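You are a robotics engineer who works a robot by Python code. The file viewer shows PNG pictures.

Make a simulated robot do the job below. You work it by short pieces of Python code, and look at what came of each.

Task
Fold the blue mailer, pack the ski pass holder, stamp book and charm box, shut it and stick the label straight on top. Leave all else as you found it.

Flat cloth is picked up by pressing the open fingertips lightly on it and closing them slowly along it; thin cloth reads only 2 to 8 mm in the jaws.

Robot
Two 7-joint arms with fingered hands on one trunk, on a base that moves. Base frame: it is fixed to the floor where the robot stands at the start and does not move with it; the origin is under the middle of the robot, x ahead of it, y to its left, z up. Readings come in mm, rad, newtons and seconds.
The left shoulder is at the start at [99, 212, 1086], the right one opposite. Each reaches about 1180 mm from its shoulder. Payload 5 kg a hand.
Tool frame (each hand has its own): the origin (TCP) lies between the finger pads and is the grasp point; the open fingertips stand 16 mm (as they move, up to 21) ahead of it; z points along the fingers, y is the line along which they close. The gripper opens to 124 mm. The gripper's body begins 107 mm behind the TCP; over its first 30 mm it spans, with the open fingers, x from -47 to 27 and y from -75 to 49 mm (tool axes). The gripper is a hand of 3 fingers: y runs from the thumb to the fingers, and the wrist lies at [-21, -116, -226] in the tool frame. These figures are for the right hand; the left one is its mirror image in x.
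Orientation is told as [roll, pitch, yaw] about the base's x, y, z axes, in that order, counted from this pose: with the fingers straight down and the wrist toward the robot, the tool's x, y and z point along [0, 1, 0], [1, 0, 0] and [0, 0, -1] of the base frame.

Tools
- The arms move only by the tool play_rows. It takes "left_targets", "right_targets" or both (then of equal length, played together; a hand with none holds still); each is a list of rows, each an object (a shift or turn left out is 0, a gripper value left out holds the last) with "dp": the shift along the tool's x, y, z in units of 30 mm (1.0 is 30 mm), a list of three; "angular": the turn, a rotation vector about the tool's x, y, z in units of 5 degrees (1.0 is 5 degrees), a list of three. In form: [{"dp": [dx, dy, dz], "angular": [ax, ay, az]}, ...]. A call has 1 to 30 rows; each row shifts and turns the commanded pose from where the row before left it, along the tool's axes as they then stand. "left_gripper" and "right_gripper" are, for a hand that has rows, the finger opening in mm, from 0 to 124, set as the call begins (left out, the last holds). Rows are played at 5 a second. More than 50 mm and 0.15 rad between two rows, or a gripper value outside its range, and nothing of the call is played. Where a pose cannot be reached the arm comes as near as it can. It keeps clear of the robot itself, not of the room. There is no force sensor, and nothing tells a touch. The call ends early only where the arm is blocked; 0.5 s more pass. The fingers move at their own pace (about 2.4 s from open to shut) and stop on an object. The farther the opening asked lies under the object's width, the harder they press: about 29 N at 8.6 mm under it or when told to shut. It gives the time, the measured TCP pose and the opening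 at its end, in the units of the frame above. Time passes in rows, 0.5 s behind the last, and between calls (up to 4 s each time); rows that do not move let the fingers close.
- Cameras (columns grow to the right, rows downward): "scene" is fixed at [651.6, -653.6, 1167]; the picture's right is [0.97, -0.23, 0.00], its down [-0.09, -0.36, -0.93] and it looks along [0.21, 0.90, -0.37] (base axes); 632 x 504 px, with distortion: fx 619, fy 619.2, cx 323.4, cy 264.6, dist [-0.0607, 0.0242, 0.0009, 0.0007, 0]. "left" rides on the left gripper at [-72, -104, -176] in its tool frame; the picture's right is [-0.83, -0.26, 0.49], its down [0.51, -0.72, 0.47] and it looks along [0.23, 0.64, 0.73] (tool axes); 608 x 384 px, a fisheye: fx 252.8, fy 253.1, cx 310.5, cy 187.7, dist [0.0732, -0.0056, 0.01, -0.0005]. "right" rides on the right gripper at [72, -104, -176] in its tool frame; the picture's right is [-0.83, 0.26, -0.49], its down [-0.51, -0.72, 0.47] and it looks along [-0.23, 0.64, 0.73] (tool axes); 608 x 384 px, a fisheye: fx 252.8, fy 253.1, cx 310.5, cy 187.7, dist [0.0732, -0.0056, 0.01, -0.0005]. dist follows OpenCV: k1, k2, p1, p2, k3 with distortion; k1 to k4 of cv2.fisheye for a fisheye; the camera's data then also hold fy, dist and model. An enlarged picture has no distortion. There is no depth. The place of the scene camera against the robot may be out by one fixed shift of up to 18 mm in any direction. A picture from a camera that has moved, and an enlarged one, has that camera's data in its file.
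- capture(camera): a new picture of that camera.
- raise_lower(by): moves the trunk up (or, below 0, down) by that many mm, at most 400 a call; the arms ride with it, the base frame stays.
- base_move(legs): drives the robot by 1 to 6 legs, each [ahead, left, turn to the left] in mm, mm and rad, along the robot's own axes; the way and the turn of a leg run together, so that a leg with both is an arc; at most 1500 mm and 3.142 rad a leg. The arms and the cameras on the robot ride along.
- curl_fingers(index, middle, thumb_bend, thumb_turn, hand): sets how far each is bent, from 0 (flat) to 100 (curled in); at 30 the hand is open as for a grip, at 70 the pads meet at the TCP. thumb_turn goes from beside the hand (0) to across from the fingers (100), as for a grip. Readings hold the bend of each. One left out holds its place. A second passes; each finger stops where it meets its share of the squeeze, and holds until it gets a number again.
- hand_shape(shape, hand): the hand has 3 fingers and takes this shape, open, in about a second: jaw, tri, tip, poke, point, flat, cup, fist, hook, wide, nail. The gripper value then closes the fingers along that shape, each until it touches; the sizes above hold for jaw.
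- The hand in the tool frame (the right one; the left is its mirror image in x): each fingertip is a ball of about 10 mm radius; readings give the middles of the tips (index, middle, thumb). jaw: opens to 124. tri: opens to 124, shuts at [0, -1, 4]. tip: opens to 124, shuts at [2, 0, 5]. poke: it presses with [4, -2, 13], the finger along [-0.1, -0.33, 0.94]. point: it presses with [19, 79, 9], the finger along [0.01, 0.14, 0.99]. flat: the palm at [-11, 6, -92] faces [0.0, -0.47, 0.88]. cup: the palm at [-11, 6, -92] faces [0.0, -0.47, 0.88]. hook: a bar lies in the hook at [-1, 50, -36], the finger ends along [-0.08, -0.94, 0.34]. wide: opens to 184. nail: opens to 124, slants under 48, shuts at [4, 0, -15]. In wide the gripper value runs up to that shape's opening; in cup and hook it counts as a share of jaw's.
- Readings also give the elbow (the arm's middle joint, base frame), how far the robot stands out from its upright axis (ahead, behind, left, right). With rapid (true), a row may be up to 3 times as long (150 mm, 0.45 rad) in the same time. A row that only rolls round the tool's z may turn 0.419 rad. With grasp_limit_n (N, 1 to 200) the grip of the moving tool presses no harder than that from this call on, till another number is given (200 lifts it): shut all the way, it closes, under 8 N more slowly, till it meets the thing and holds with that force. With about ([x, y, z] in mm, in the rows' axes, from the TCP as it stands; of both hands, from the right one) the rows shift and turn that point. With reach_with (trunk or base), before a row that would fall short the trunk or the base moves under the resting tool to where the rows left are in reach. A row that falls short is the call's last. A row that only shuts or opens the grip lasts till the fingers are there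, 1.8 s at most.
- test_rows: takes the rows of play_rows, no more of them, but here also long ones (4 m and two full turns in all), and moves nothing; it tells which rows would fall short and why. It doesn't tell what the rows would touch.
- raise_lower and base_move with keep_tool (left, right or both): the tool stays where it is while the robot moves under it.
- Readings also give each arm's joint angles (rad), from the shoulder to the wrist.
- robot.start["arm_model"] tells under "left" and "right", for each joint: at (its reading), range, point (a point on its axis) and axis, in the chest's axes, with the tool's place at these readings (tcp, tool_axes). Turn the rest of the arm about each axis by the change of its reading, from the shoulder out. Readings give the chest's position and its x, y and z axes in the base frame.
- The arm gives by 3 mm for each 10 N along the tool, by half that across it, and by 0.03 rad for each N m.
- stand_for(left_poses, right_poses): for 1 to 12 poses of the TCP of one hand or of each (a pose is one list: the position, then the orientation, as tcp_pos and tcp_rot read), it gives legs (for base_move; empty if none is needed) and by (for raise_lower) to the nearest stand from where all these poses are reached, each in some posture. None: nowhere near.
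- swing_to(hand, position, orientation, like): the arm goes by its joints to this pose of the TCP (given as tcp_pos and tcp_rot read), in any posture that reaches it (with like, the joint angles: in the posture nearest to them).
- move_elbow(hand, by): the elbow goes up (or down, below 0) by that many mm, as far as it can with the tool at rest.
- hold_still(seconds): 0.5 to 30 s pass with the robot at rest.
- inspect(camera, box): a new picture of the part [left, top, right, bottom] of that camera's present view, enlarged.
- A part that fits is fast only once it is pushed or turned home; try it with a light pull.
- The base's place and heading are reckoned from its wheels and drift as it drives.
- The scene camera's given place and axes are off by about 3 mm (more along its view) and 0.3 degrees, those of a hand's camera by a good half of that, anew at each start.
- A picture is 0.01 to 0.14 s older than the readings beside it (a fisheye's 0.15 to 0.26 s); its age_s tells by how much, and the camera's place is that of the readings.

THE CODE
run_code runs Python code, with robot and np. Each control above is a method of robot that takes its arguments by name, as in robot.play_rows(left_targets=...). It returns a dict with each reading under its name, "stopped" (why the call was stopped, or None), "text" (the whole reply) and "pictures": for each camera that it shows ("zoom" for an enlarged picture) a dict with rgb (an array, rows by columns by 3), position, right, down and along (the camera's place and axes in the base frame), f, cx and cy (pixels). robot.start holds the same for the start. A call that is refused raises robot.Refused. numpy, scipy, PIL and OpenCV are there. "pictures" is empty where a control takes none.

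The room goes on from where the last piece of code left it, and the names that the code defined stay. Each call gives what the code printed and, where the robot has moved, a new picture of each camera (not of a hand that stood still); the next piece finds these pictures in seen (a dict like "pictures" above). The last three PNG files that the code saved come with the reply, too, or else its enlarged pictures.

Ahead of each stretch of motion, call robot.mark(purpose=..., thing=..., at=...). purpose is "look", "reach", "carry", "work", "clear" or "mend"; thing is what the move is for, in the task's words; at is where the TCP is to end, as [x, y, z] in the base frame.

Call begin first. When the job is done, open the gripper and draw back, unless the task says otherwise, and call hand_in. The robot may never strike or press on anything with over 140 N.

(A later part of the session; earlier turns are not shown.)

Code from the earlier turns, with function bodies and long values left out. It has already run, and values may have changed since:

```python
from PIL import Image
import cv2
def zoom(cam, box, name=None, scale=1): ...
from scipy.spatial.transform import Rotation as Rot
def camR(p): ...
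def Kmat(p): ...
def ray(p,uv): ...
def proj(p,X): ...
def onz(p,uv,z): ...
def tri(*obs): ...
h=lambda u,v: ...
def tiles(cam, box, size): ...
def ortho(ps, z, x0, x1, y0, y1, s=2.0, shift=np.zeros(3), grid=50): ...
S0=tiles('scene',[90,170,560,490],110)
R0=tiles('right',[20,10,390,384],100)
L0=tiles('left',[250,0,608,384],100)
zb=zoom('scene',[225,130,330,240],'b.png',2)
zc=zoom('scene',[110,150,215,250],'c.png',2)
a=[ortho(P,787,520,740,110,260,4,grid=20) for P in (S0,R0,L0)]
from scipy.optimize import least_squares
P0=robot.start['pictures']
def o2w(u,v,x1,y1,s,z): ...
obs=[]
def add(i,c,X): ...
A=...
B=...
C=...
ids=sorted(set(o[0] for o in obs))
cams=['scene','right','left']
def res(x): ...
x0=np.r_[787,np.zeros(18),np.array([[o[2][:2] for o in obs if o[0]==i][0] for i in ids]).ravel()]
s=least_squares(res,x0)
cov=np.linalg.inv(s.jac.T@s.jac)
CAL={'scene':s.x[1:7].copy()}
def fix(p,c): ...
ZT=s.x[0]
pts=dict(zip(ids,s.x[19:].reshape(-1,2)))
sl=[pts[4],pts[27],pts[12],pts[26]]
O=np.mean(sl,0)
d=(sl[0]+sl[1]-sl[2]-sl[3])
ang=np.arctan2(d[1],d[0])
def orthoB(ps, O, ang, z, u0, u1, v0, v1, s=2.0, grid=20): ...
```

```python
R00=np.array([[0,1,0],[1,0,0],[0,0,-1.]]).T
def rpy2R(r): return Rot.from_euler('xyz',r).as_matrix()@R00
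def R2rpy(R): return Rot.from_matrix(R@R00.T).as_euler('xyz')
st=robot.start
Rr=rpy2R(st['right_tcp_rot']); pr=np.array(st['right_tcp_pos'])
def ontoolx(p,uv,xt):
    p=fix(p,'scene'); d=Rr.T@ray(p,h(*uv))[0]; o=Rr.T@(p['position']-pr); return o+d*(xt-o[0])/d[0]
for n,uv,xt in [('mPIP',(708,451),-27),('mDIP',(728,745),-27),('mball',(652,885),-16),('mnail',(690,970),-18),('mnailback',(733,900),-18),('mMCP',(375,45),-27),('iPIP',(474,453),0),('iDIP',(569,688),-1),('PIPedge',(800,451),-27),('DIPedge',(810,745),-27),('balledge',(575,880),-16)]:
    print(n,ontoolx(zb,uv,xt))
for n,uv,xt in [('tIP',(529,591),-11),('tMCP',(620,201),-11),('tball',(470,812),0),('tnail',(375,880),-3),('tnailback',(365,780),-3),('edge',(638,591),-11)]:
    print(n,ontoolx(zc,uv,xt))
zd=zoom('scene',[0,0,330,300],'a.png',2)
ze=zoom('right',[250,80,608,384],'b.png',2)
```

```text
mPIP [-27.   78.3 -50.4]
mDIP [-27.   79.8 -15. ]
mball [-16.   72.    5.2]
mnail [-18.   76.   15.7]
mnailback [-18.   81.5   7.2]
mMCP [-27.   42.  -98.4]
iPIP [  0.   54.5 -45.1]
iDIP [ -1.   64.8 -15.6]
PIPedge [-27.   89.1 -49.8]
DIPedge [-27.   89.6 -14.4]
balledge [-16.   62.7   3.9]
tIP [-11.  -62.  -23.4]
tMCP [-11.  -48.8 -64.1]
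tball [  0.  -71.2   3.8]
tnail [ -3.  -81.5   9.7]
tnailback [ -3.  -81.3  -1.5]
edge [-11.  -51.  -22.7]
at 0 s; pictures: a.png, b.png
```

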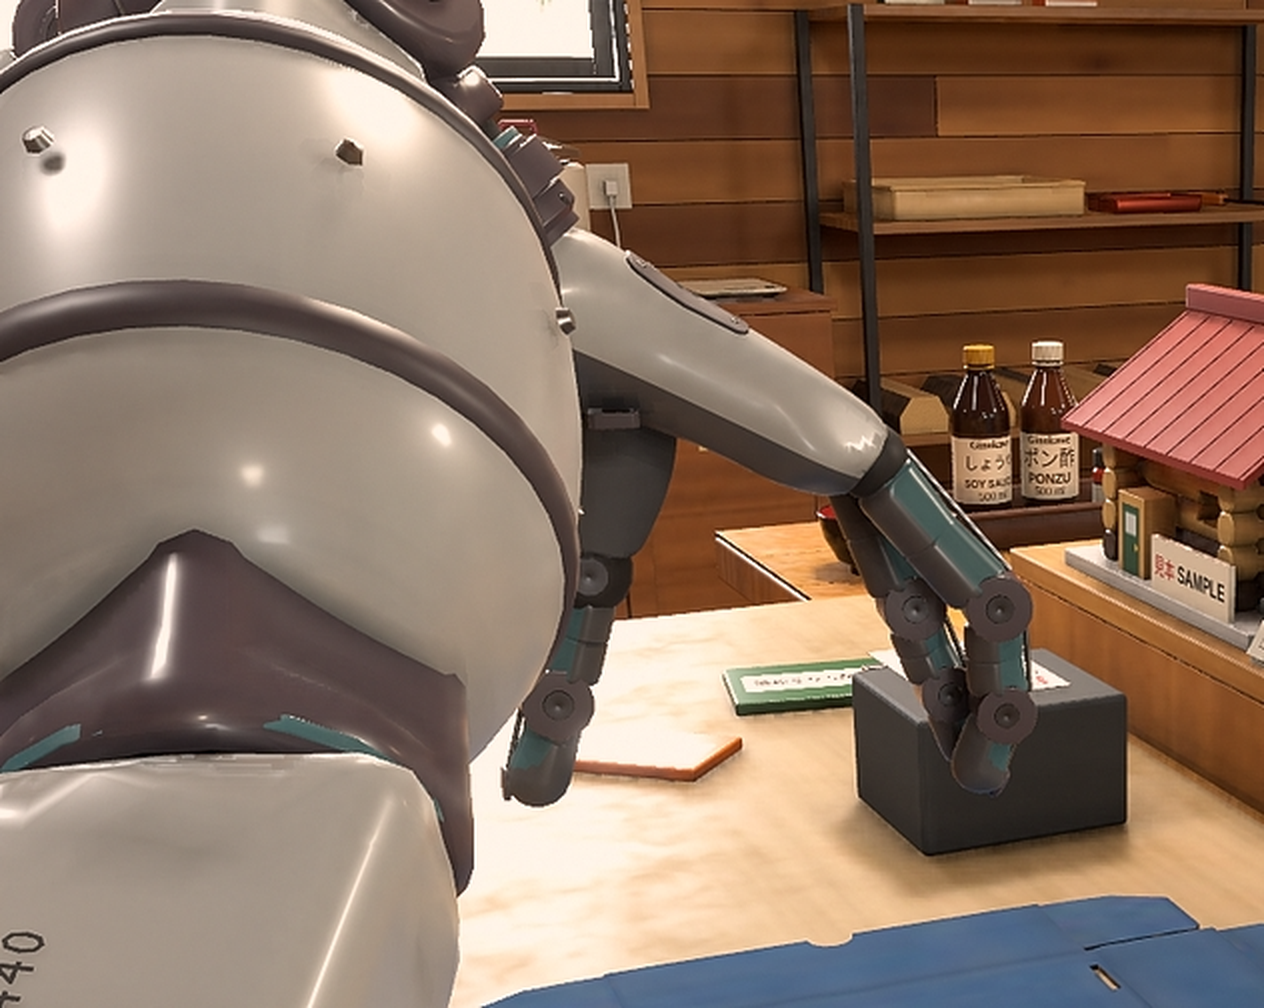

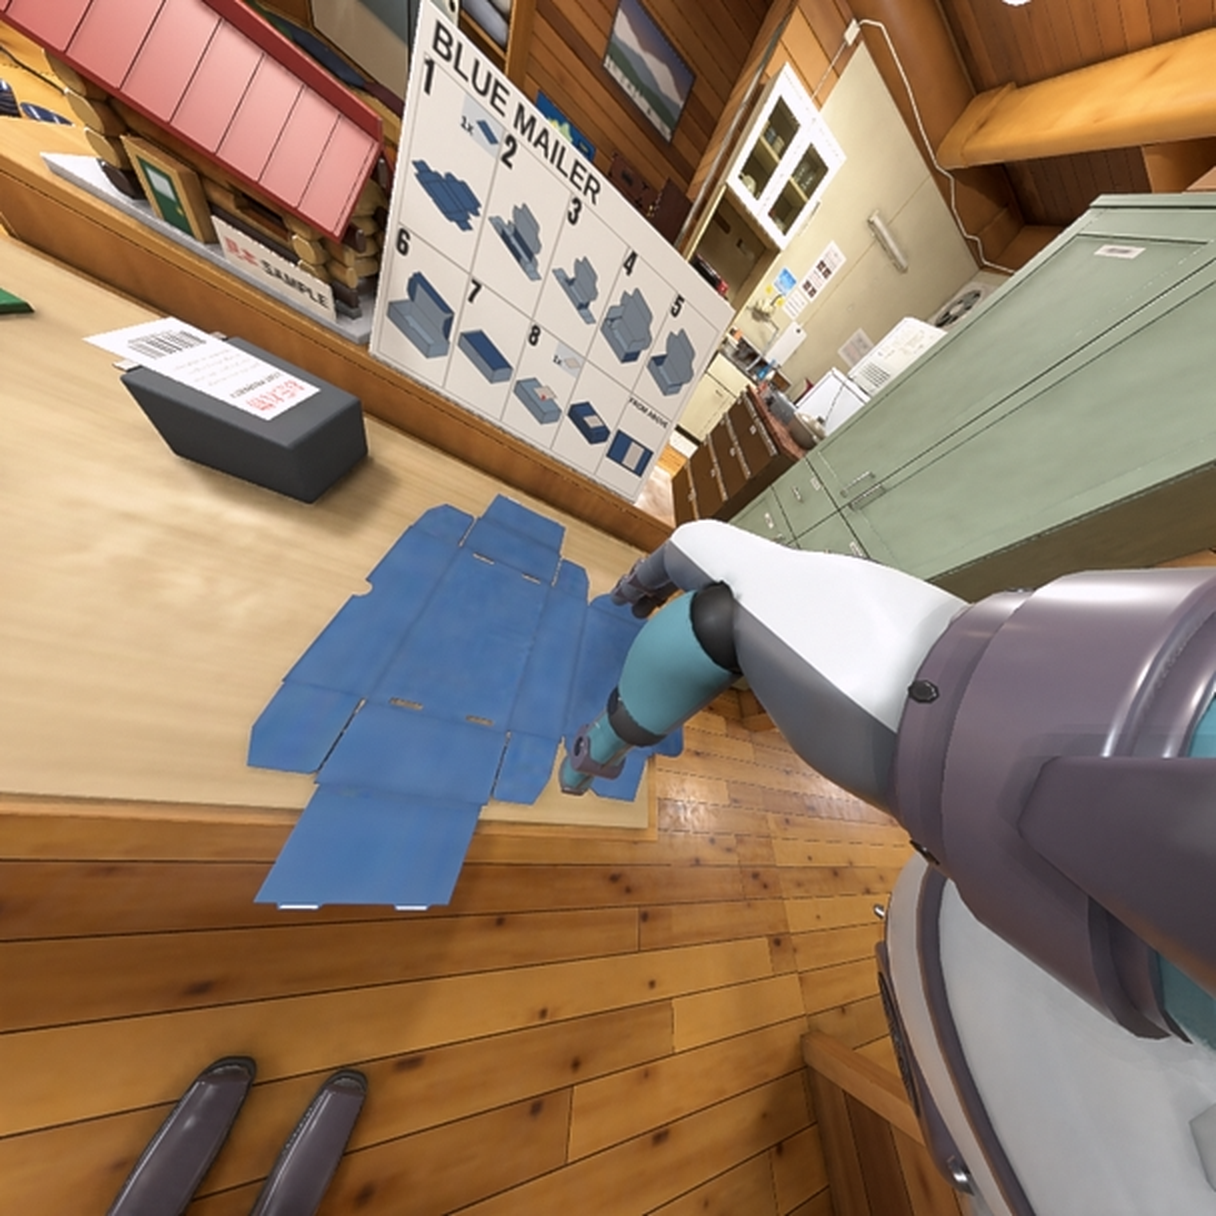

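```python
AM=robot.start['arm_model']
ST=dict(robot.start)
def chest(st): return np.array(st['chest position']),np.array(st['chest axes']).T
def fk(hand,q,st=None):
    st=st or ST; m=AM[hand]; R=np.eye(3); t=np.zeros(3); pts=[]
    for i in range(7):
        a=np.array(m['axis'][i]); p=np.array(m['point'][i]); pts.append(R@p+t)
        Ri=Rot.from_rotvec(a/np.linalg.norm(a)*(q[i]-m['at'][i])).as_matrix()
        t=t+R@(p-Ri@p); R=R@Ri
    c,C=chest(st)
    return c+C@(R@np.array(m['tcp'])+t), C@R@np.array(m['tool_axes']).T, np.array([c+C@p for p in pts])
def ik(hand,p,R,q0,st=None,w=0.3):
    lo,hi=np.array(AM[hand]['range']).T
    q0=np.clip(q0,lo+1e-3,hi-1e-3)
    def f(q):
        a,B,_=fk(hand,q,st); return np.r_[a-p,200*Rot.from_matrix(B@R.T).as_rotvec(),w*(q-q0)*np.array([3,3,3,1,1,1,1])]
    s=least_squares(f,q0,bounds=(lo,hi),max_nfev=60); return s.x,np.linalg.norm(s.fun[:6])
def Rz(d): return Rot.from_euler('z',d,degrees=True).as_matrix()
def Ry(d): return Rot.from_euler('y',d,degrees=True).as_matrix()
def Rx(d): return Rot.from_euler('x',d,degrees=True).as_matrix()
for hnd in('left','right'):
    p,R,pts=fk(hnd,ST[hnd+'_joint angles']); print(p,pts[3],pts[5],pts[6])
# commanded poses
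CMD={hnd:(np.array(ST[hnd+'_tcp_pos'],float),rpy2R(ST[hnd+'_tcp_rot'])) for hnd in('left','right')}
def rows_from(p0,R0,poses):
    rows=[]
    for p,R in poses:
        rows.append({'dp':[float(x) for x in R0.T@(p-p0)/30],'angular':[float(x) for x in Rot.from_matrix(R0.T@R).as_rotvec()/np.radians(5)]}); p0,R0=p,R
    return rows
def seg(a,b,step=40,astep=7.5,n=None,ease=False):
    (p0,R0),(p1,R1)=a,b; rv=Rot.from_matrix(R1@R0.T).as_rotvec()
    n=n or max(1,int(np.ceil(max(np.linalg.norm(p1-p0)/step,np.degrees(np.linalg.norm(rv))/astep))))
    ts=np.arange(1,n+1)/n
    return [(p0+(p1-p0)*t,Rot.from_rotvec(rv*t).as_matrix()@R0) for t in ts]
def follow(hand,poses,st=None,q=None,show=True):
    st=st or ST; q=np.array(st[hand+'_joint angles']) if q is None else q
    for i,(p,R) in enumerate(poses):
        q,e=ik(hand,p,R,q,st); pts=fk(hand,q,st)[2]
        if show and (i%show==0 or i==len(poses)-1): print(i,np.round(q,2).tolist(),'err %.1f'%e,'elbow',pts[3],'wrist',pts[5])
    return q
YB=np.degrees(ang)
def B2W(u,v,w=0): return np.r_[O+Rz(YB)[:2,:2]@np.array([u,v]),ZT+w]
for yaw in(-80,-110,-140):
    print(yaw); ps=seg(CMD['left'],(B2W(0,40,15),Rz(yaw)@R00),45,8); follow('left',ps,show=100)
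    print(robot.test_rows(left_targets=rows_from(*CMD['left'],ps))['text'])
```

```text
[467.  714.7 957.7] [ 26.2 646.8 895.9] [ 351.3  736.4 1183.3] [ 384.4  736.3 1139.3]
[670.5   3.5 958.6] [ 522.4 -394.   952.4] [ 554.7  -17.7 1184.1] [ 587.7  -17.7 1140.1]
-80
0 [0.18, 1.08, 1.11, 1.96, 1.41, -1.62, -0.13] err 0.0 elbow [ 26.8 649.1 900.9] wrist [ 370.2  708.7 1174.4]
14 [-0.45, 2.36, 0.77, 1.8, 2.46, -0.61, -1.02] err 0.0 elbow [ 427.3  530.4 1231.3] wrist [ 724.4  269.3 1031.7]
every row is in reach
left fingertips at the last pose, as now bent (base frame): [[726.0, 80.0, 802.0], [751.0, 84.0, 801.0], [710.0, 222.0, 804.0]]
-110
0 [0.18, 1.08, 1.11, 1.95, 1.43, -1.62, -0.16] err 0.0 elbow [ 27.6 649.7 902.1] wrist [ 371.4  712.6 1174.4]
14 [-0.5, 2.47, 0.78, 1.62, 2.68, -0.96, -1.6] err 0.0 elbow [ 464.   488.8 1228.8] wrist [ 783.2  253.1 1031.7]
every row is in reach
left fingertips at the last pose, as now bent (base frame): [[690.0, 88.0, 802.0], [713.0, 79.0, 801.0], [747.0, 219.0, 804.0]]
-140
0 [0.18, 1.08, 1.11, 1.94, 1.44, -1.63, -0.18] err 0.0 elbow [ 27.9 649.7 901.9] wrist [ 368.8  719.7 1176.1]
17 [-0.59, 2.57, 0.88, 1.48, 2.61, -1.31, -1.96] err 0.0 elbow [ 497.8  449.6 1207.8] wrist [ 826.   209.6 1031.7]
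every row is in reach
left fingertips at the last pose, as now bent (base frame): [[663.0, 113.0, 802.0], [679.0, 94.0, 801.0], [778.0, 198.0, 804.0]]
at 0 s; pictures: scene
```

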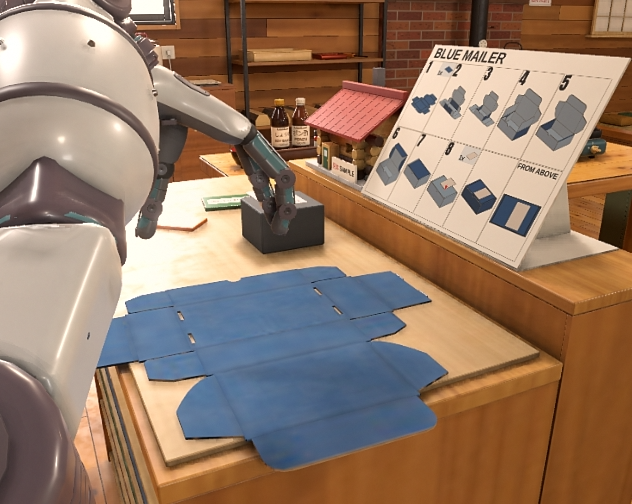

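```python
zf=fix(ze,'right')
for uv in[(803,1038),(805,1065),(900,1075),(895,1145),(825,1200),(940,580),(1216,480),(740,700)]:
    print(uv,ray(zf,h(*uv))[0]*100,onz(zf,h(*uv),0)[0],onz(zf,h(*uv),450)[0])
from scipy.interpolate import PchipInterpolator, CubicSpline
from scipy.spatial.transform import Slerp, RotationSpline
def spline(way,step=40,astep=7.5,n=None,ease=(True,True)):
    P=np.array([w[0] for w in way],float); Rs=Rot.from_matrix(np.array([w[1] for w in way]))
    d=[max(np.linalg.norm(P[i+1]-P[i])/step,np.degrees((Rs[i+1]*Rs[i].inv()).magnitude())/astep,1e-3) for i in range(len(P)-1)]
    T=np.r_[0,np.cumsum(d)]; fp=PchipInterpolator(T,P); fr=Slerp(T,Rs)
    tt=np.linspace(0,T[-1],400); pp=fp(tt); rr=fr(np.clip(tt,0,T[-1]))
    ds=np.maximum(np.linalg.norm(np.diff(pp,axis=0),axis=1)/step,np.degrees((rr[1:]*rr[:-1].inv()).magnitude())/astep)+1e-9
    S=np.r_[0,np.cumsum(ds)]
    m=n or int(np.ceil(S[-1]+(0.6*ease[0]+0.9*ease[1])*(S[-1]>1)))
    v=np.ones(m)
    if m>2:
        if ease[0]: v[0]=0.5
        if ease[1]: v[-1]=0.35; v[-2]=0.75
    s=np.cumsum(v)/v.sum()*S[-1]; t=np.clip(np.interp(s,S,tt),0,T[-1])
    return [(fp(x),fr(x).as_matrix()) for x in t]
def upd(r):
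    for k,v in r.items():
        if k not in('pictures',): ST[k]=v
def meas(hand): return np.array(ST[hand+'_tcp_pos'],float),rpy2R(ST[hand+'_tcp_rot'])
def tipsW(hand):
    p,R=meas(hand); return p+np.array(ST[hand+'_fingertips'])@R.T
def report(hands=('left','right')):
    for hnd in hands:
        p,R=meas(hnd); pc,Rc=CMD[hnd]
        print(hnd,'tcp',p,'err',p-pc,'roterr',np.degrees(Rot.from_matrix(R@Rc.T).as_rotvec()),'open',ST[hnd+'_opening'],ST[hnd+'_shape'],'bend',ST[hnd+'_bend'],'\n   tips',ST[hnd+'_fingertips'],'elbow',ST[hnd+'_elbow'],'q',ST[hnd+'_joint angles'])
    print('t',ST['time'],'stopped',ST['stopped'],'chest',ST['chest position'])
def play(left=None,right=None,lg=None,rg=None,test=False,**kw):
    L={'left':left,'right':right}; L={k:list(v) for k,v in L.items() if v is not None}
    n=max(len(v) for v in L.values())
    for k,v in L.items():
        while len(v)<n: v.append(v[-1] if v else CMD[k])
    cur=dict(CMD)
    for i in range(0,n,30):
        a={k+'_targets':rows_from(*cur[k],v[i:i+30]) for k,v in L.items()}
        if test:
            print(robot.test_rows(**a)['text']); return
        if i==0:
            if lg is not None: a['left_gripper']=lg
            if rg is not None: a['right_gripper']=rg
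        r=robot.play_rows(**a,**kw); upd(r)
        for k,v in L.items(): cur[k]=CMD[k]=v[min(i+30,n)-1]
        head=r['text'].split('time:')[0].strip()
        if head: print('>>',head)
        if r['stopped']:
            print('STOPPED',r['stopped']); break
    return r
def mark(purpose,thing,at): robot.mark(purpose=purpose,thing=thing,at=[float(x) for x in at])
RB=Rz(YB)
def lidpose(th,r,pitch):
    t=np.radians(th); v=-66-r*np.cos(t)-11.5*np.sin(t); w=r*np.sin(t)-11.5*np.cos(t)-1.5
    R=RB@Rx(90-pitch)@R00
    return B2W(0,v,w)-R@np.array([9,0,4]),R
pl=B2W(17,73,10+9+8); Rl=Rz(YB-110)@R00
Lp=spline([CMD['left'],(np.array([640,330,930.]),Rz(-65)@R00),(pl+[0,0,40],Rl),(pl,Rl)])
p0,R0=lidpose(-3,232,-3)
Rp=spline([CMD['right'],(B2W(-10,-300,110),RB@Rx(60)@R00),(B2W(0,-352,20),R0),(B2W(0,-345,-30),R0),(p0,R0)],n=len(Lp)+3)
print(len(Lp),len(Rp))
play(Lp,Rp,test=True)
q=follow('right',Rp,show=4)
fold=[lidpose(*a) for a in[(15,215,-3),(25,170,0),(35,125,4),(50,85,10),(70,60,15),(90,50,20),(115,48,27)]]
q=follow('right',fold,q=q,show=1)
play(None,Rp[3::4]+[Rp[-1]]+fold,test=True)
```

```text
(803, 1038) [-14.2 -80.9 -57.1] [  284.5 -1530.      0. ] [ 396.4 -892.2  450. ]
(805, 1065) [-17.  -80.5 -56.9] [  228.6 -1525.5     0. ] [ 362.7 -889.5  450. ]
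(900, 1075) [-12.8 -87.9 -45.8] [  249.  -2097.8     0. ] [  375.  -1234.6   450. ]
(895, 1145) [-19.6 -85.8 -47.6] [  100.1 -1967.7     0. ] [  285.2 -1156.2   450. ]
(825, 1200) [-27.4 -78.9 -54.9] [    0.8 -1552.5     0. ] [ 225.4 -905.8  450. ]
(940, 580) [ 66.  -74.8  -7.1] [ 11059.2 -11819.       0. ] [ 6893.9 -7096.8   450. ]
(1216, 480) [ 63.4 -74.1  22.2] [-2671.5  3858.      0. ] [-1386.1  2356.9   450. ]
(740, 700) [ 45.9 -68.1 -57.1] [ 1477.7 -1275.1     0. ] [1115.9 -738.5  450. ]
19 22
every row is in reach
left fingertips at the last pose, as now bent (base frame): [[713.0, 119.0, 814.0], [738.0, 114.0, 813.0], [746.0, 258.0, 816.0]]
right fingertips at the last pose, as now bent (base frame): [[853.0, -167.0, 766.0], [854.0, -165.0, 741.0], [713.0, -194.0, 756.0]]
0 [1.84, 0.5, -0.92, 2.14, 0.84, -1.95, 1.22] err 0.0 elbow [ 513.  -413.8  951.6] wrist [ 563.3  -40.4 1184.7]
4 [1.71, 0.82, -0.81, 2.09, 1.1, -1.41, 1.13] err 0.0 elbow [ 416.1 -542.   942.8] wrist [ 621.2 -207.1 1147.8]
8 [1.56, 1.01, -0.79, 1.92, 1.49, -0.93, 0.86] err 0.0 elbow [ 335.8 -602.8  941. ] wrist [ 670.6 -341.5 1067.2]
12 [1.43, 1.05, -0.8, 1.71, 2.13, -0.7, 0.35] err 0.0 elbow [ 302.  -613.8  921.3] wrist [ 704.5 -432.1  957.1]
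16 [1.29, 0.97, -0.82, 1.48, 2.76, -0.76, -0.14] err 0.0 elbow [ 295.9 -592.4  870.5] wrist [ 719.1 -475.8  810.8]
20 [1.21, 0.87, -0.84, 1.42, 2.86, -0.77, -0.29] err 0.0 elbow [ 299.6 -561.1  825.4] wrist [ 711.9 -434.7  723.7]
21 [1.21, 0.87, -0.84, 1.43, 2.85, -0.75, -0.29] err 0.0 elbow [ 299.9 -559.3  823.3] wrist [ 710.1 -424.7  723.6]
0 [1.25, 0.91, -0.82, 1.57, 2.79, -0.65, -0.16] err 0.0 elbow [ 300.5 -574.   844.4] wrist [ 706.5 -404.6  791.8]
1 [1.28, 0.9, -0.84, 1.67, 2.64, -0.53, -0.03] err 0.0 elbow [ 310.1 -569.   845.1] wrist [ 697.6 -355.6  820.6]
2 [1.31, 0.87, -0.88, 1.75, 2.42, -0.44, 0.15] err 0.0 elbow [ 324.  -559.   843.1] wrist [ 689.  -308.   837.6]
3 [1.36, 0.84, -0.93, 1.81, 2.05, -0.39, 0.45] err 0.0 elbow [ 341.6 -548.   844.5] wrist [ 681.  -263.4  857.3]
4 [1.39, 0.81, -0.95, 1.84, 1.72, -0.4, 0.72] err 0.0 elbow [ 355.9 -536.1  843. ] wrist [ 674.9 -230.1  872.1]
5 [1.41, 0.78, -0.96, 1.87, 1.48, -0.46, 0.92] err 0.0 elbow [ 367.2 -526.4  842.5] wrist [ 670.8 -207.2  889.6]
6 [1.44, 0.74, -0.95, 1.91, 1.25, -0.59, 1.08] err 0.0 elbow [ 383.2 -512.   842.3] wrist [ 665.6 -178.5  915.1]
every row is in reach
right fingertips at the last pose, as now bent (base frame): [[810.0, 70.0, 838.0], [813.0, 60.0, 815.0], [670.0, 38.0, 830.0]]
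at 0 s; pictures: scene
```

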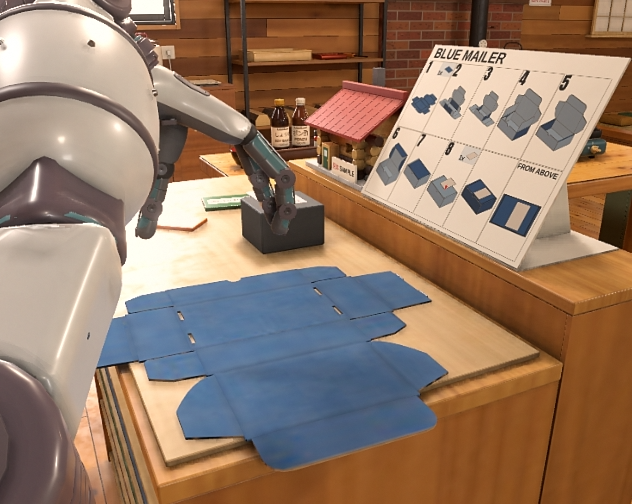

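```python
zz=zoom('right',[370,230,560,384],'a.png',1.5)
Image.fromarray(ortho([fix(P0['right'],'right')],0,-600,1800,-2600,200,0.35,grid=500)).save('b.png')
```

```text
at 0 s; pictures: a.png, b.png
```

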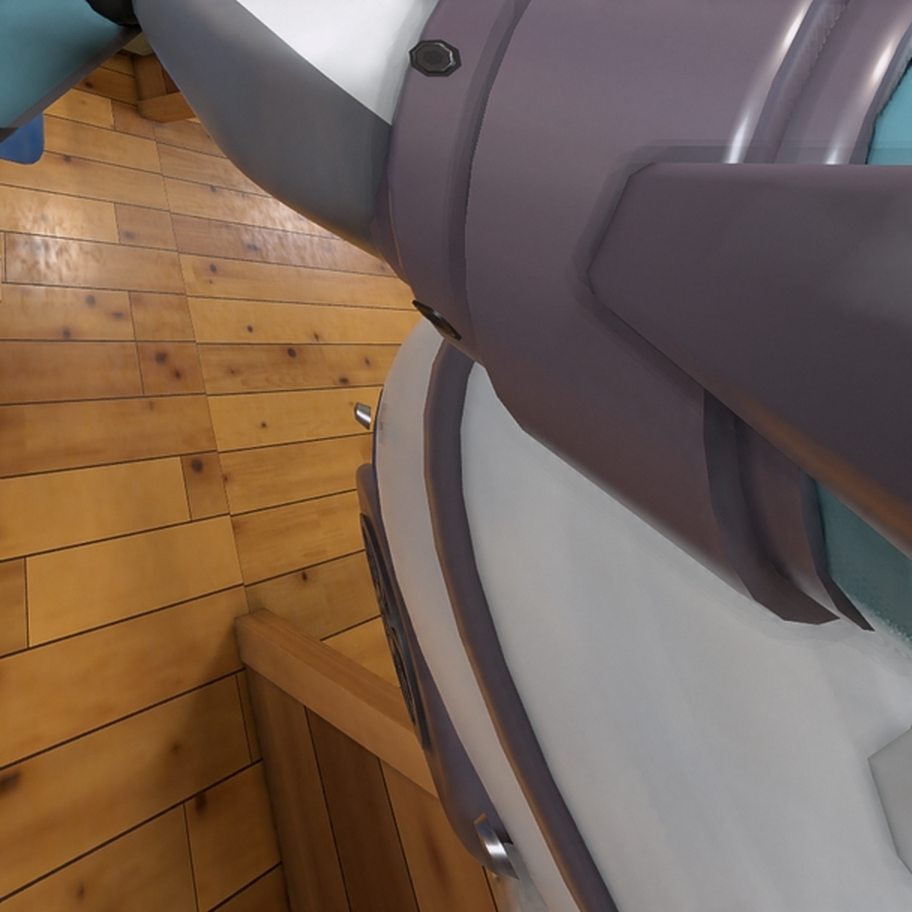

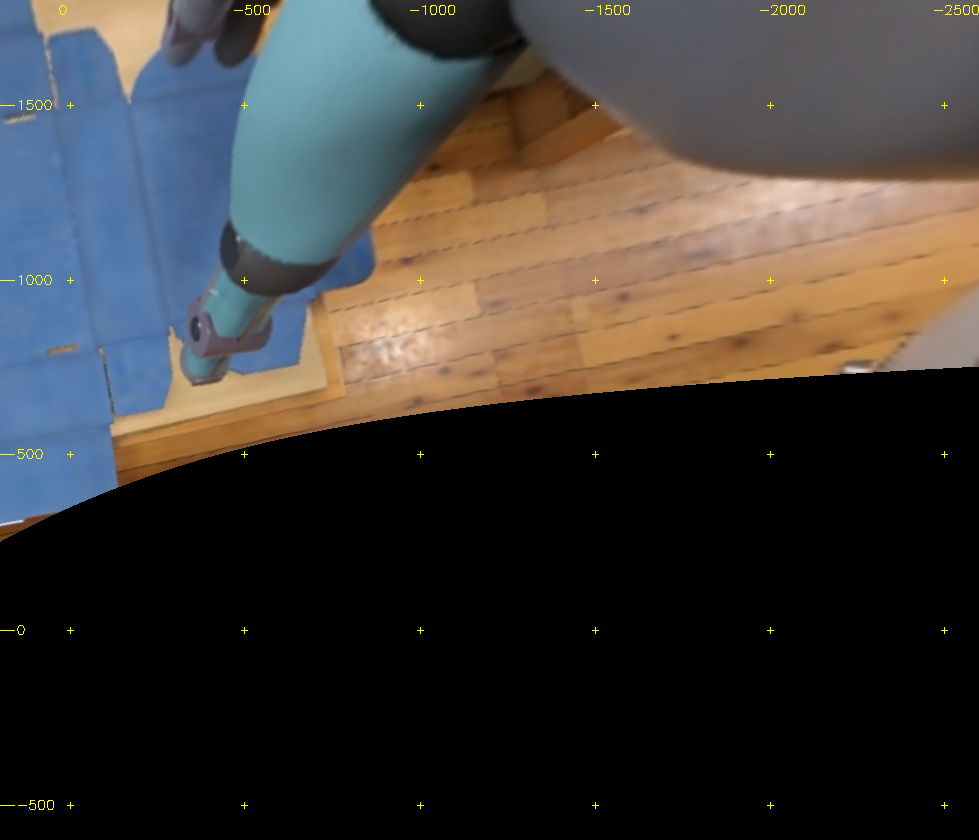

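```python
Rl=Rz(YB-110)@R00@Ry(9); pl=B2W(20,72,27)
Lp=spline([CMD['left'],(np.array([640,330,930.]),Rz(-65)@R00@Ry(6)),(pl+[0,0,40],Rl),(pl,Rl)],n=22)
p0,R0=lidpose(-3,232,-3)
Rp=spline([CMD['right'],(B2W(-10,-300,110),RB@Rx(60)@R00),(B2W(0,-352,20),R0),(B2W(0,-345,-30),R0),(p0,R0)],n=22)
mark('reach','blue mailer',pl)
r=play(Lp,Rp,lg=80); report()
```

```text
left tcp [736.7 185.  818.2] err [-0.8 -1.6  0. ] roterr [ 0.1 -0.  -0.1] open 81.1 jaw bend [44.0, 44.0, 44.0, 99.0] 
   tips [[-7.5, 49.3, 4.8], [15.0, 50.0, 5.2], [0.1, -50.7, 3.8]] elbow [411.7, 557.1, 1194.0] q [-0.548, 2.272, 0.932, 1.733, 2.417, -0.819, -1.403]
right tcp [ 783.9 -181.7  756.5] err [-0.3  1.9 -0.3] roterr [-0.1 -0.4  0.1] open 123.9 jaw bend [30.0, 30.0, 30.0, 97.0] 
   tips [[8.7, 70.4, 3.6], [-16.2, 72.0, 4.7], [0.5, -71.6, 0.8]] elbow [268.6, -424.7, 692.2] q [0.955, 0.471, -0.119, 1.428, 2.03, -1.065, 0.166]
t 5.0 stopped None chest [83.1, 0.3, 1097.6]
at 5 s; pictures: scene, right, left
```

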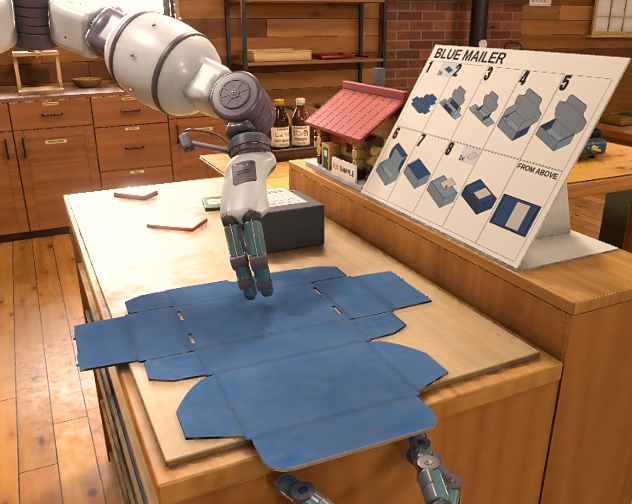

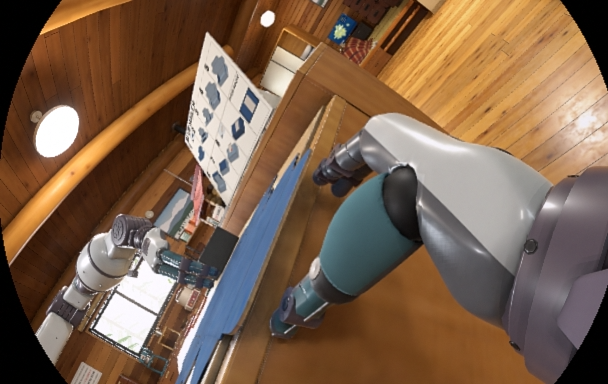

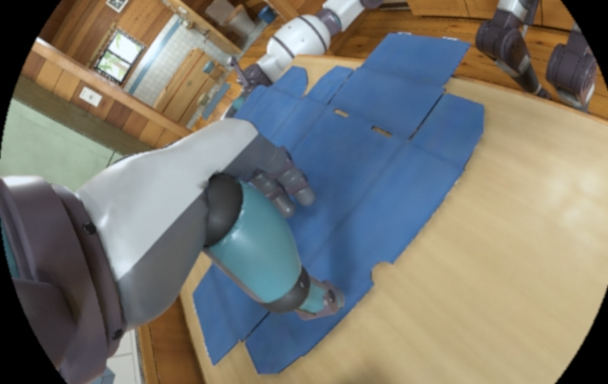

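```python
TH=2.8
def Tm(R=np.eye(3),t=(0,0,0)):
    M=np.eye(4); M[:3,:3]=R; M[:3,3]=t; return M
def hinge(pt,axis,deg):
    R=Rot.from_rotvec(np.array(axis,float)*np.radians(deg)).as_matrix(); pt=np.array([pt[0],pt[1],0.]); return Tm(R,pt-R@pt)
def panels(a):
    g=lambda k:a.get(k,0.); P={}
    P['base']=(np.eye(4),[(108,66),(-108,66),(-108,-66),(108,-66)])
    F=hinge((0,66),(1,0,0),g('front')); Bk=hinge((0,-66),(-1,0,0),g('back'))
    P['front']=(F,[(105,66),(105,129),(11,129),(8,121.5),(0,118.5),(-8,121.5),(-11,129),(-105,129),(-105,66)])
    P['back']=(Bk,[(105,-66),(105,-129),(-105,-129),(-105,-66)])
    Ld=Bk@hinge((0,-129),(-1,0,0),g('lid')); P['lid']=(Ld,[(97.5,-129),(97.5,-258),(-97.5,-258),(-97.5,-129)])
    P['tuck']=(Ld@hinge((0,-258),(-1,0,0),g('tuck')),[(92.5,-258),(92.5,-294),(89.5,-305),(81.5,-313),(70.5,-316),(-70.5,-316),(-81.5,-313),(-89.5,-305),(-92.5,-294),(-92.5,-258)])
    for s,n in((1,'L'),(-1,'R')):   # L = +U side
        ax=(0,-s,0); m=lambda l,sv=1:[(s*u,sv*v) for u,v in l]
        ear=[(105,69.7),(163.5,69.7),(167.3,73.7),(167.3,111.7),(142,124.8),(105,127)]
        P['fe'+n]=(F@hinge((s*105,0),ax,g('fe'+n)),m(ear)); P['be'+n]=(Bk@hinge((s*105,0),ax,g('be'+n)),m(ear,-1))
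        P['w'+n]=(Ld@hinge((s*97,0),ax,g('w'+n)),m([(97,133),(106,134),(115,138.5),(124,146),(133,156.5),(142,170.5),(151,187),(151,233.5),(97,252.5)],-1))
        So=hinge((s*108,0),ax,g('o'+n)); Sp=So@hinge((s*171.5,0),ax,g('s'+n)); Si=Sp@hinge((s*177.5,0),ax,g('i'+n))
        P['o'+n]=(So,m([(108,67.7),(171.5,67.7),(171.5,-67.7),(108,-67.7)]))
        P['s'+n]=(Sp,m([(171.5,63.3),(177.5,63.3),(177.5,-63.3),(171.5,-63.3)]))
        P['i'+n]=(Si,m([(177.5,63.3),(239,61),(239,47.5),(242,46),(242,24),(239,22.5),(239,-22.5),(242,-24),(242,-46),(239,-47.5),(239,-61),(177.5,-63.3)]))
        for sv in(1,-1): P['slot'+n+str(sv)]=(np.eye(4),m([(99.3,21),(104,21),(104,49),(99.3,49)],sv))
    return P
def boxT(b): return Tm(Rz(b['yaw'])@Rx(b.get('rx',0))@Ry(b.get('ry',0)),(b['x'],b['y'],b['z']-TH/2))
def outline(b,off=TH/2,only=None):
    T=boxT(b); out={}
    for k,(M,poly) in panels(b).items():
        if only and k not in only: continue
        X=np.c_[np.array(poly,float),np.full(len(poly),off),np.ones(len(poly))]; out[k]=(X@(T@M).T)[:,:3]
    return out
def pt(b,panel,u,v,off=0):
    return (boxT(b)@panels(b)[panel][0]@np.array([u,v,off,1.]))[:3]
def overlay(p,b,scale=2,offs=(TH/2,),only=None,pts=None):
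    im=cv2.resize(p['rgb'],None,fx=scale,fy=scale,interpolation=cv2.INTER_CUBIC)
    if b is not None:
      for off in offs:
        for k,X in outline(b,off,only).items():
            Y=np.concatenate([np.linspace(X[i],X[(i+1)%len(X)],8) for i in range(len(X))])
            if p.get('model')!='fisheye' and (((Y-p['position'])@p['along'])<5).any(): continue
            uv=(proj(p,Y)+.5)*scale-.5
            cv2.polylines(im,[np.round(np.clip(uv,-1e4,1e4)*16).astype(np.int32)],True,(255,255,0) if off>=0 else (255,80,255),1,cv2.LINE_AA,4)
    if pts is not None:
        for X in pts:
            uv=(proj(p,X)[0]+.5)*scale-.5; rr=10*p['f']*scale/max(1,(X-p['position'])@p['along']) if p.get('model')!='fisheye' else 10*p['f']*scale/np.linalg.norm(X-p['position'])
            cv2.circle(im,tuple(int(x) for x in uv),int(abs(rr)),(0,255,0),1,cv2.LINE_AA)
    return im
def Z(cam,box): return fix(zoom(cam,box),cam)
def look(cam,X,size):
    p=fix(robot.capture(camera=cam)['pictures'][cam],cam); uv=proj(p,X)[0]; H,W=p['rgb'].shape[:2]
    sy=size*(0.8 if cam=='scene' else 1)
    l=np.clip(uv[0]-size/2,0,W-size); t=np.clip(uv[1]-sy/2,0,H-sy)
    return Z(cam,[l,t,l+size,t+sy])
def save(name,im): Image.fromarray(im).save(name)
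BX=dict(x=O[0],y=O[1],z=ZT,yaw=YB)
S1=[fix(p,'scene') for p in tiles('scene',[100,150,340,270],105)]
c1=Z('left',[300,20,500,220]); c2=Z('left',[180,200,400,384]); c3=Z('right',[130,190,300,384])
save('a.png',overlay(c1,BX,pts=tipsW('left'))); save('b.png',overlay(c2,BX,pts=tipsW('left'))); save('c.png',overlay(c3,BX,pts=tipsW('left')))
```

```text
at 5 s; pictures: a.png, b.png, c.png
```

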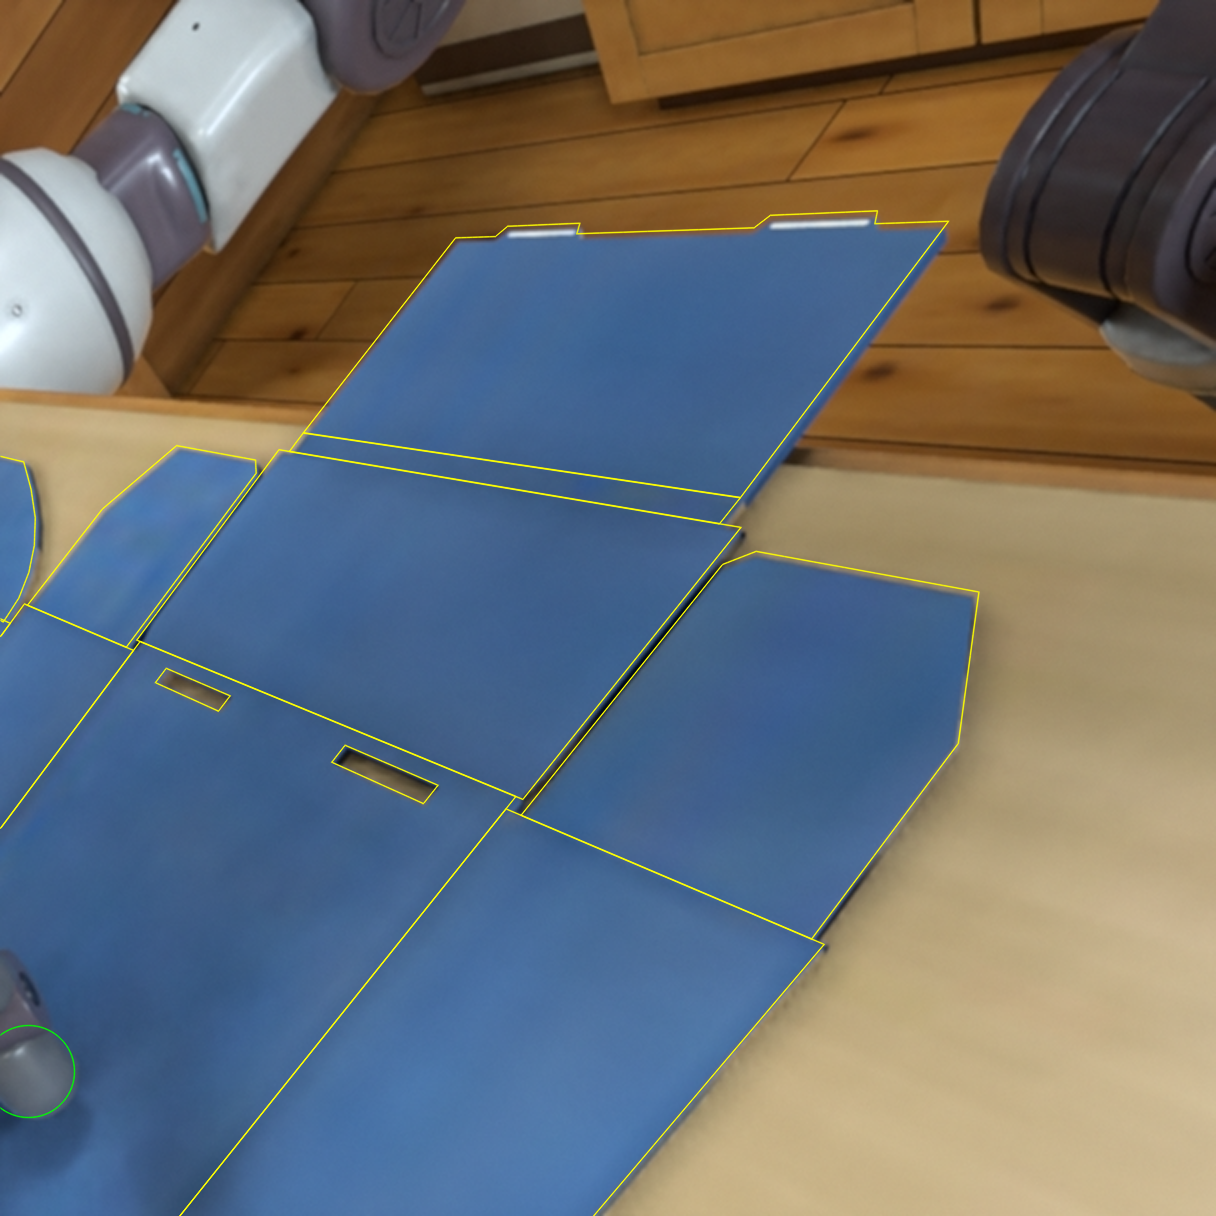

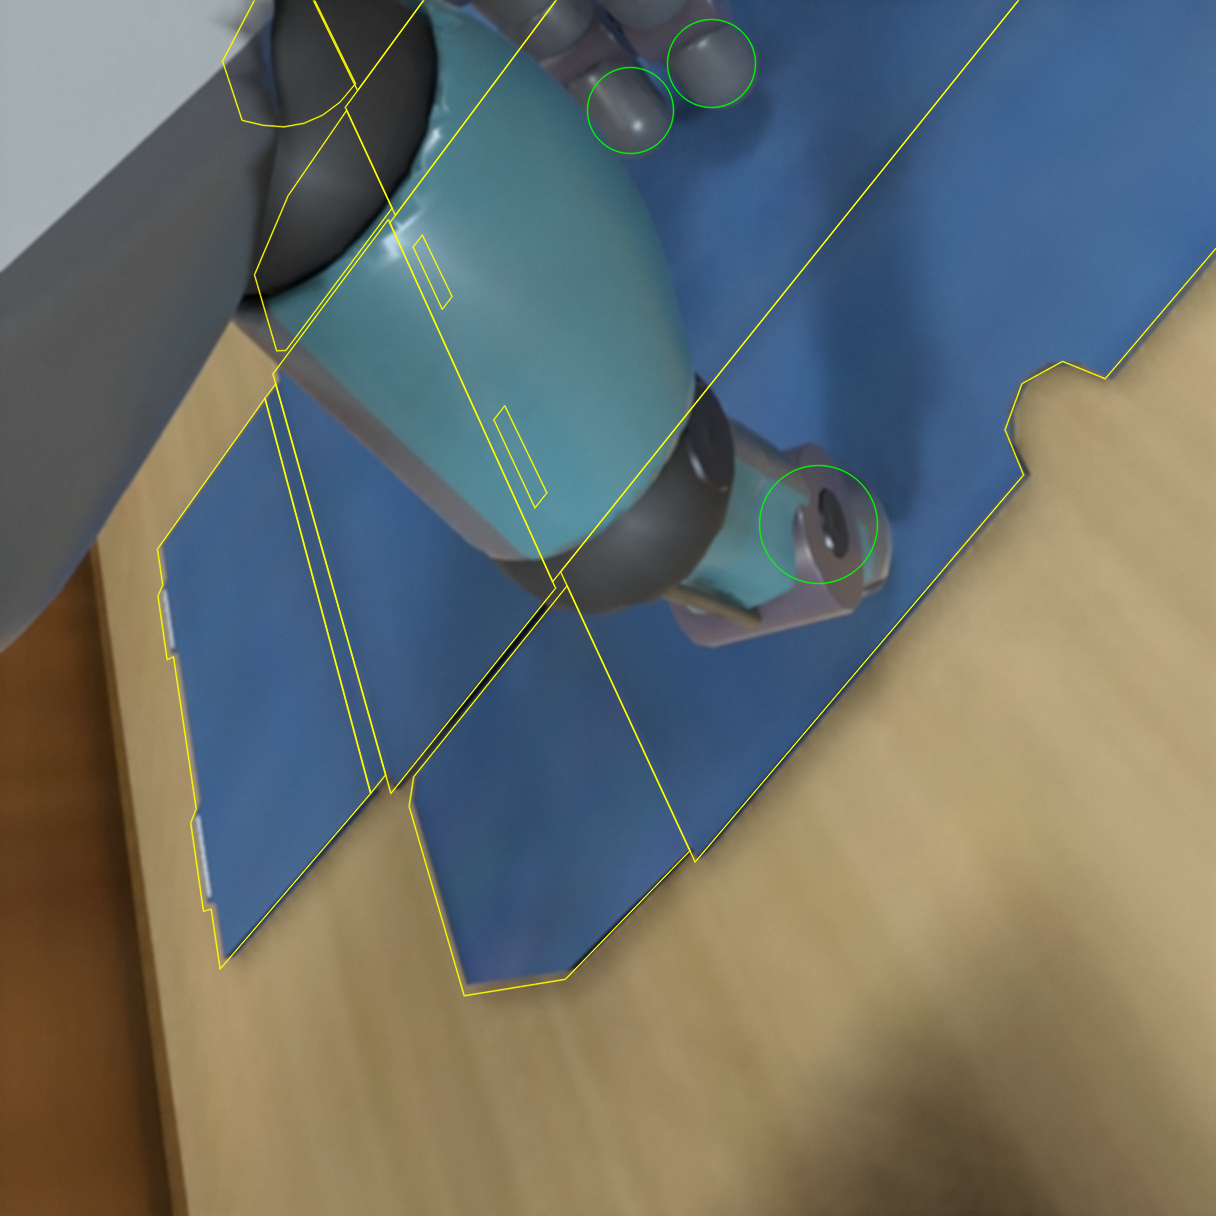

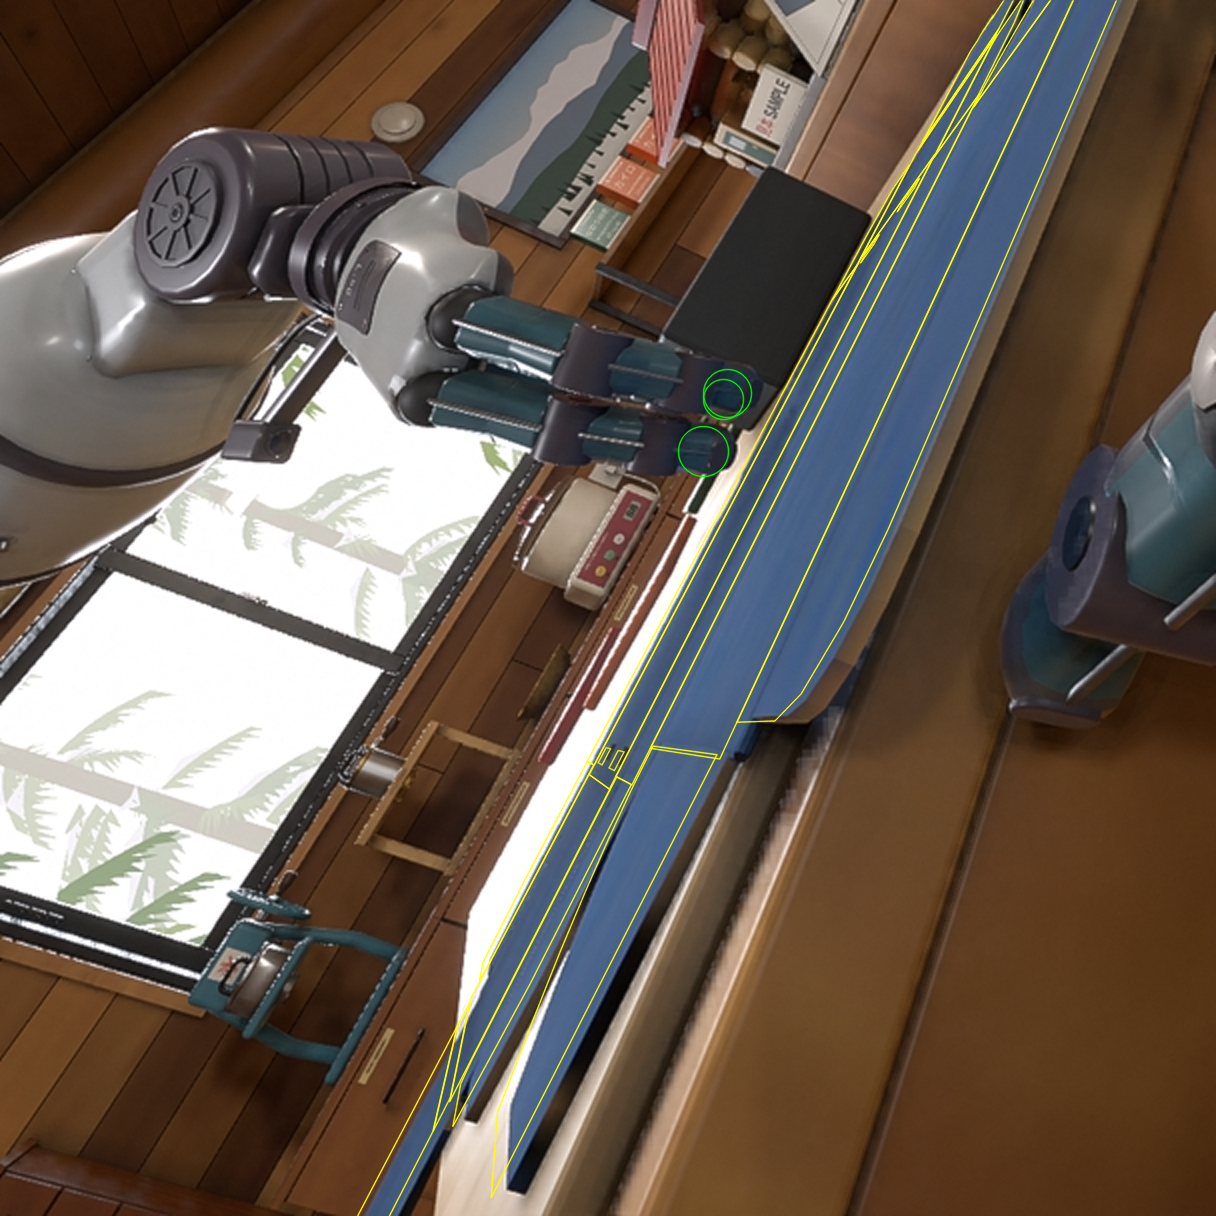

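```python
ZT=790.0; BX['z']=ZT; CAL['scene'][2]-=1.2
pl,Rl=CMD['left']
R2=Rl@Rx(-0.9); p2=pl+[0,0,-15]
print((np.array(ST['left_fingertips'])@R2.T+p2))
mark('work','blue mailer',p2)
r=play(seg(CMD['left'],(pl+[0,0,-11],R2),n=2)+seg((pl+[0,0,-11],R2),(p2,R2),n=2)); report(['left']); print(tipsW('left'))
```

```text
[[722.5 139.1 798. ]
 [744.3 134.6 801.2]
 [746.9 236.4 798.6]]
left tcp [736.5 186.1 807.7] err [-1.  -0.5  4.5] roterr [-0.  -0.   0.1] open 80.4 jaw bend [44.0, 44.0, 44.0, 99.0] 
   tips [[-7.5, 49.3, 4.8], [15.0, 50.0, 5.2], [0.1, -50.7, 3.8]] elbow [411.8, 557.7, 1187.4] q [-0.574, 2.272, 0.929, 1.723, 2.438, -0.805, -1.435]
t 6.2 stopped None chest [81.6, -0.6, 1099.3]
[[721.6 138.6 802.6]
 [743.4 134.1 805.7]
 [745.8 235.9 803.2]]
at 6 s; pictures: scene, left
```

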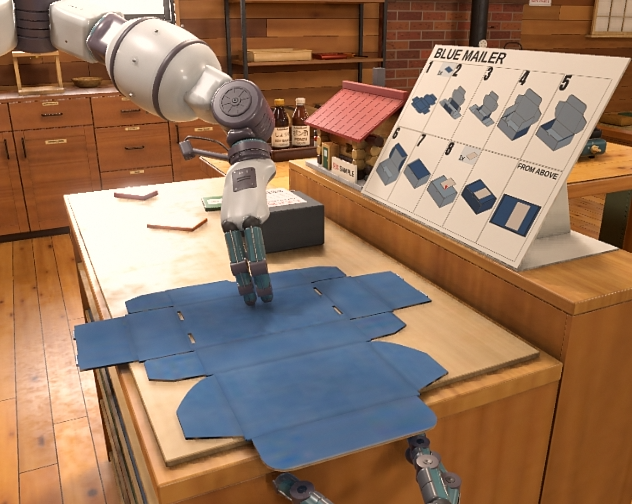

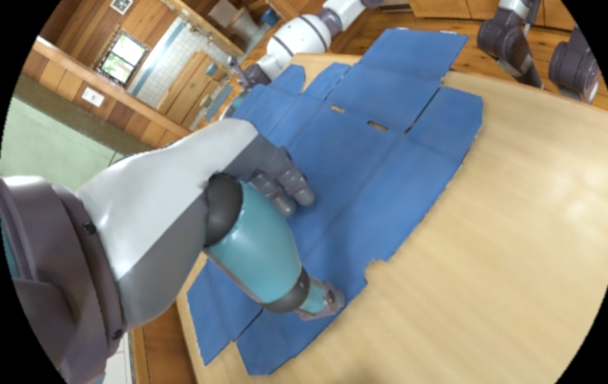

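```python
way=[CMD['right']]+[lidpose(*a) for a in[(6,228,-3),(15,215,-3),(25,170,0),(35,125,4),(50,85,10),(70,60,15)]]
Rp=spline(way,step=18,astep=4)
pl,Rl=CMD['left']
Lp=seg(CMD['left'],(pl+[0,0,1.5],Rl),n=2)
mark('work','blue mailer',Rp[-1][0])
r=play(Lp,Rp); report()
```

```text
left tcp [736.3 186.3 807.9] err [-1.2 -0.3  3.2] roterr [-0.3  0.2  0.1] open 81.4 jaw bend [43.0, 44.0, 44.0, 99.0] 
   tips [[-9.3, 51.5, 4.6], [15.0, 50.0, 5.2], [-0.1, -51.8, 2.8]] elbow [412.2, 559.2, 1184.0] q [-0.571, 2.267, 0.934, 1.723, 2.443, -0.813, -1.438]
right tcp [747.7   8.4 832.9] err [-1.4 -1.9 -0.4] roterr [-0.1  0.  -0.3] open 122.5 jaw bend [30.0, 30.0, 30.0, 97.0] 
   tips [[8.7, 70.4, 3.6], [-16.2, 72.0, 4.7], [0.1, -73.1, 2.7]] elbow [316.7, -441.9, 723.4] q [1.086, 0.534, -0.461, 1.843, 1.447, -0.784, 0.733]
t 10.0 stopped None chest [83.7, -0.9, 1099.2]
at 10 s; pictures: scene, right
```

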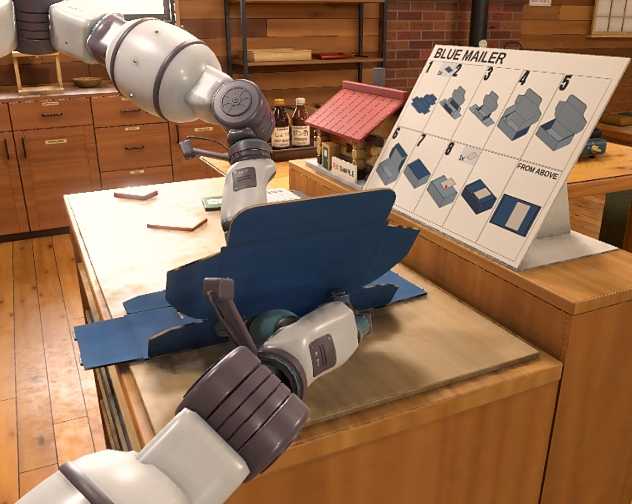

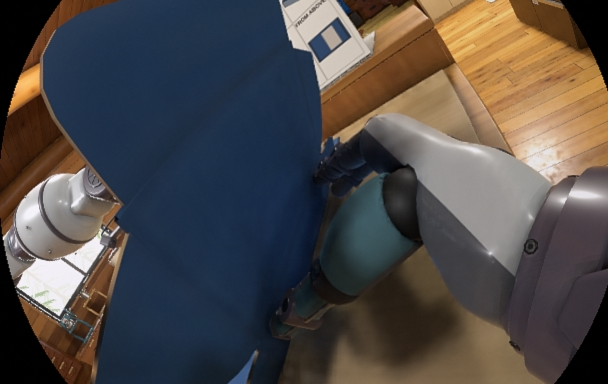

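```python
BX.update(back=72,lid=-5)
c1=Z('scene',[130,165,440,400]); c2=Z('left',[180,0,480,300])
save('a.png',overlay(c1,BX,offs=(-TH/2,))); save('b.png',overlay(c2,BX))
```

```text
at 10 s; pictures: a.png, b.png
```

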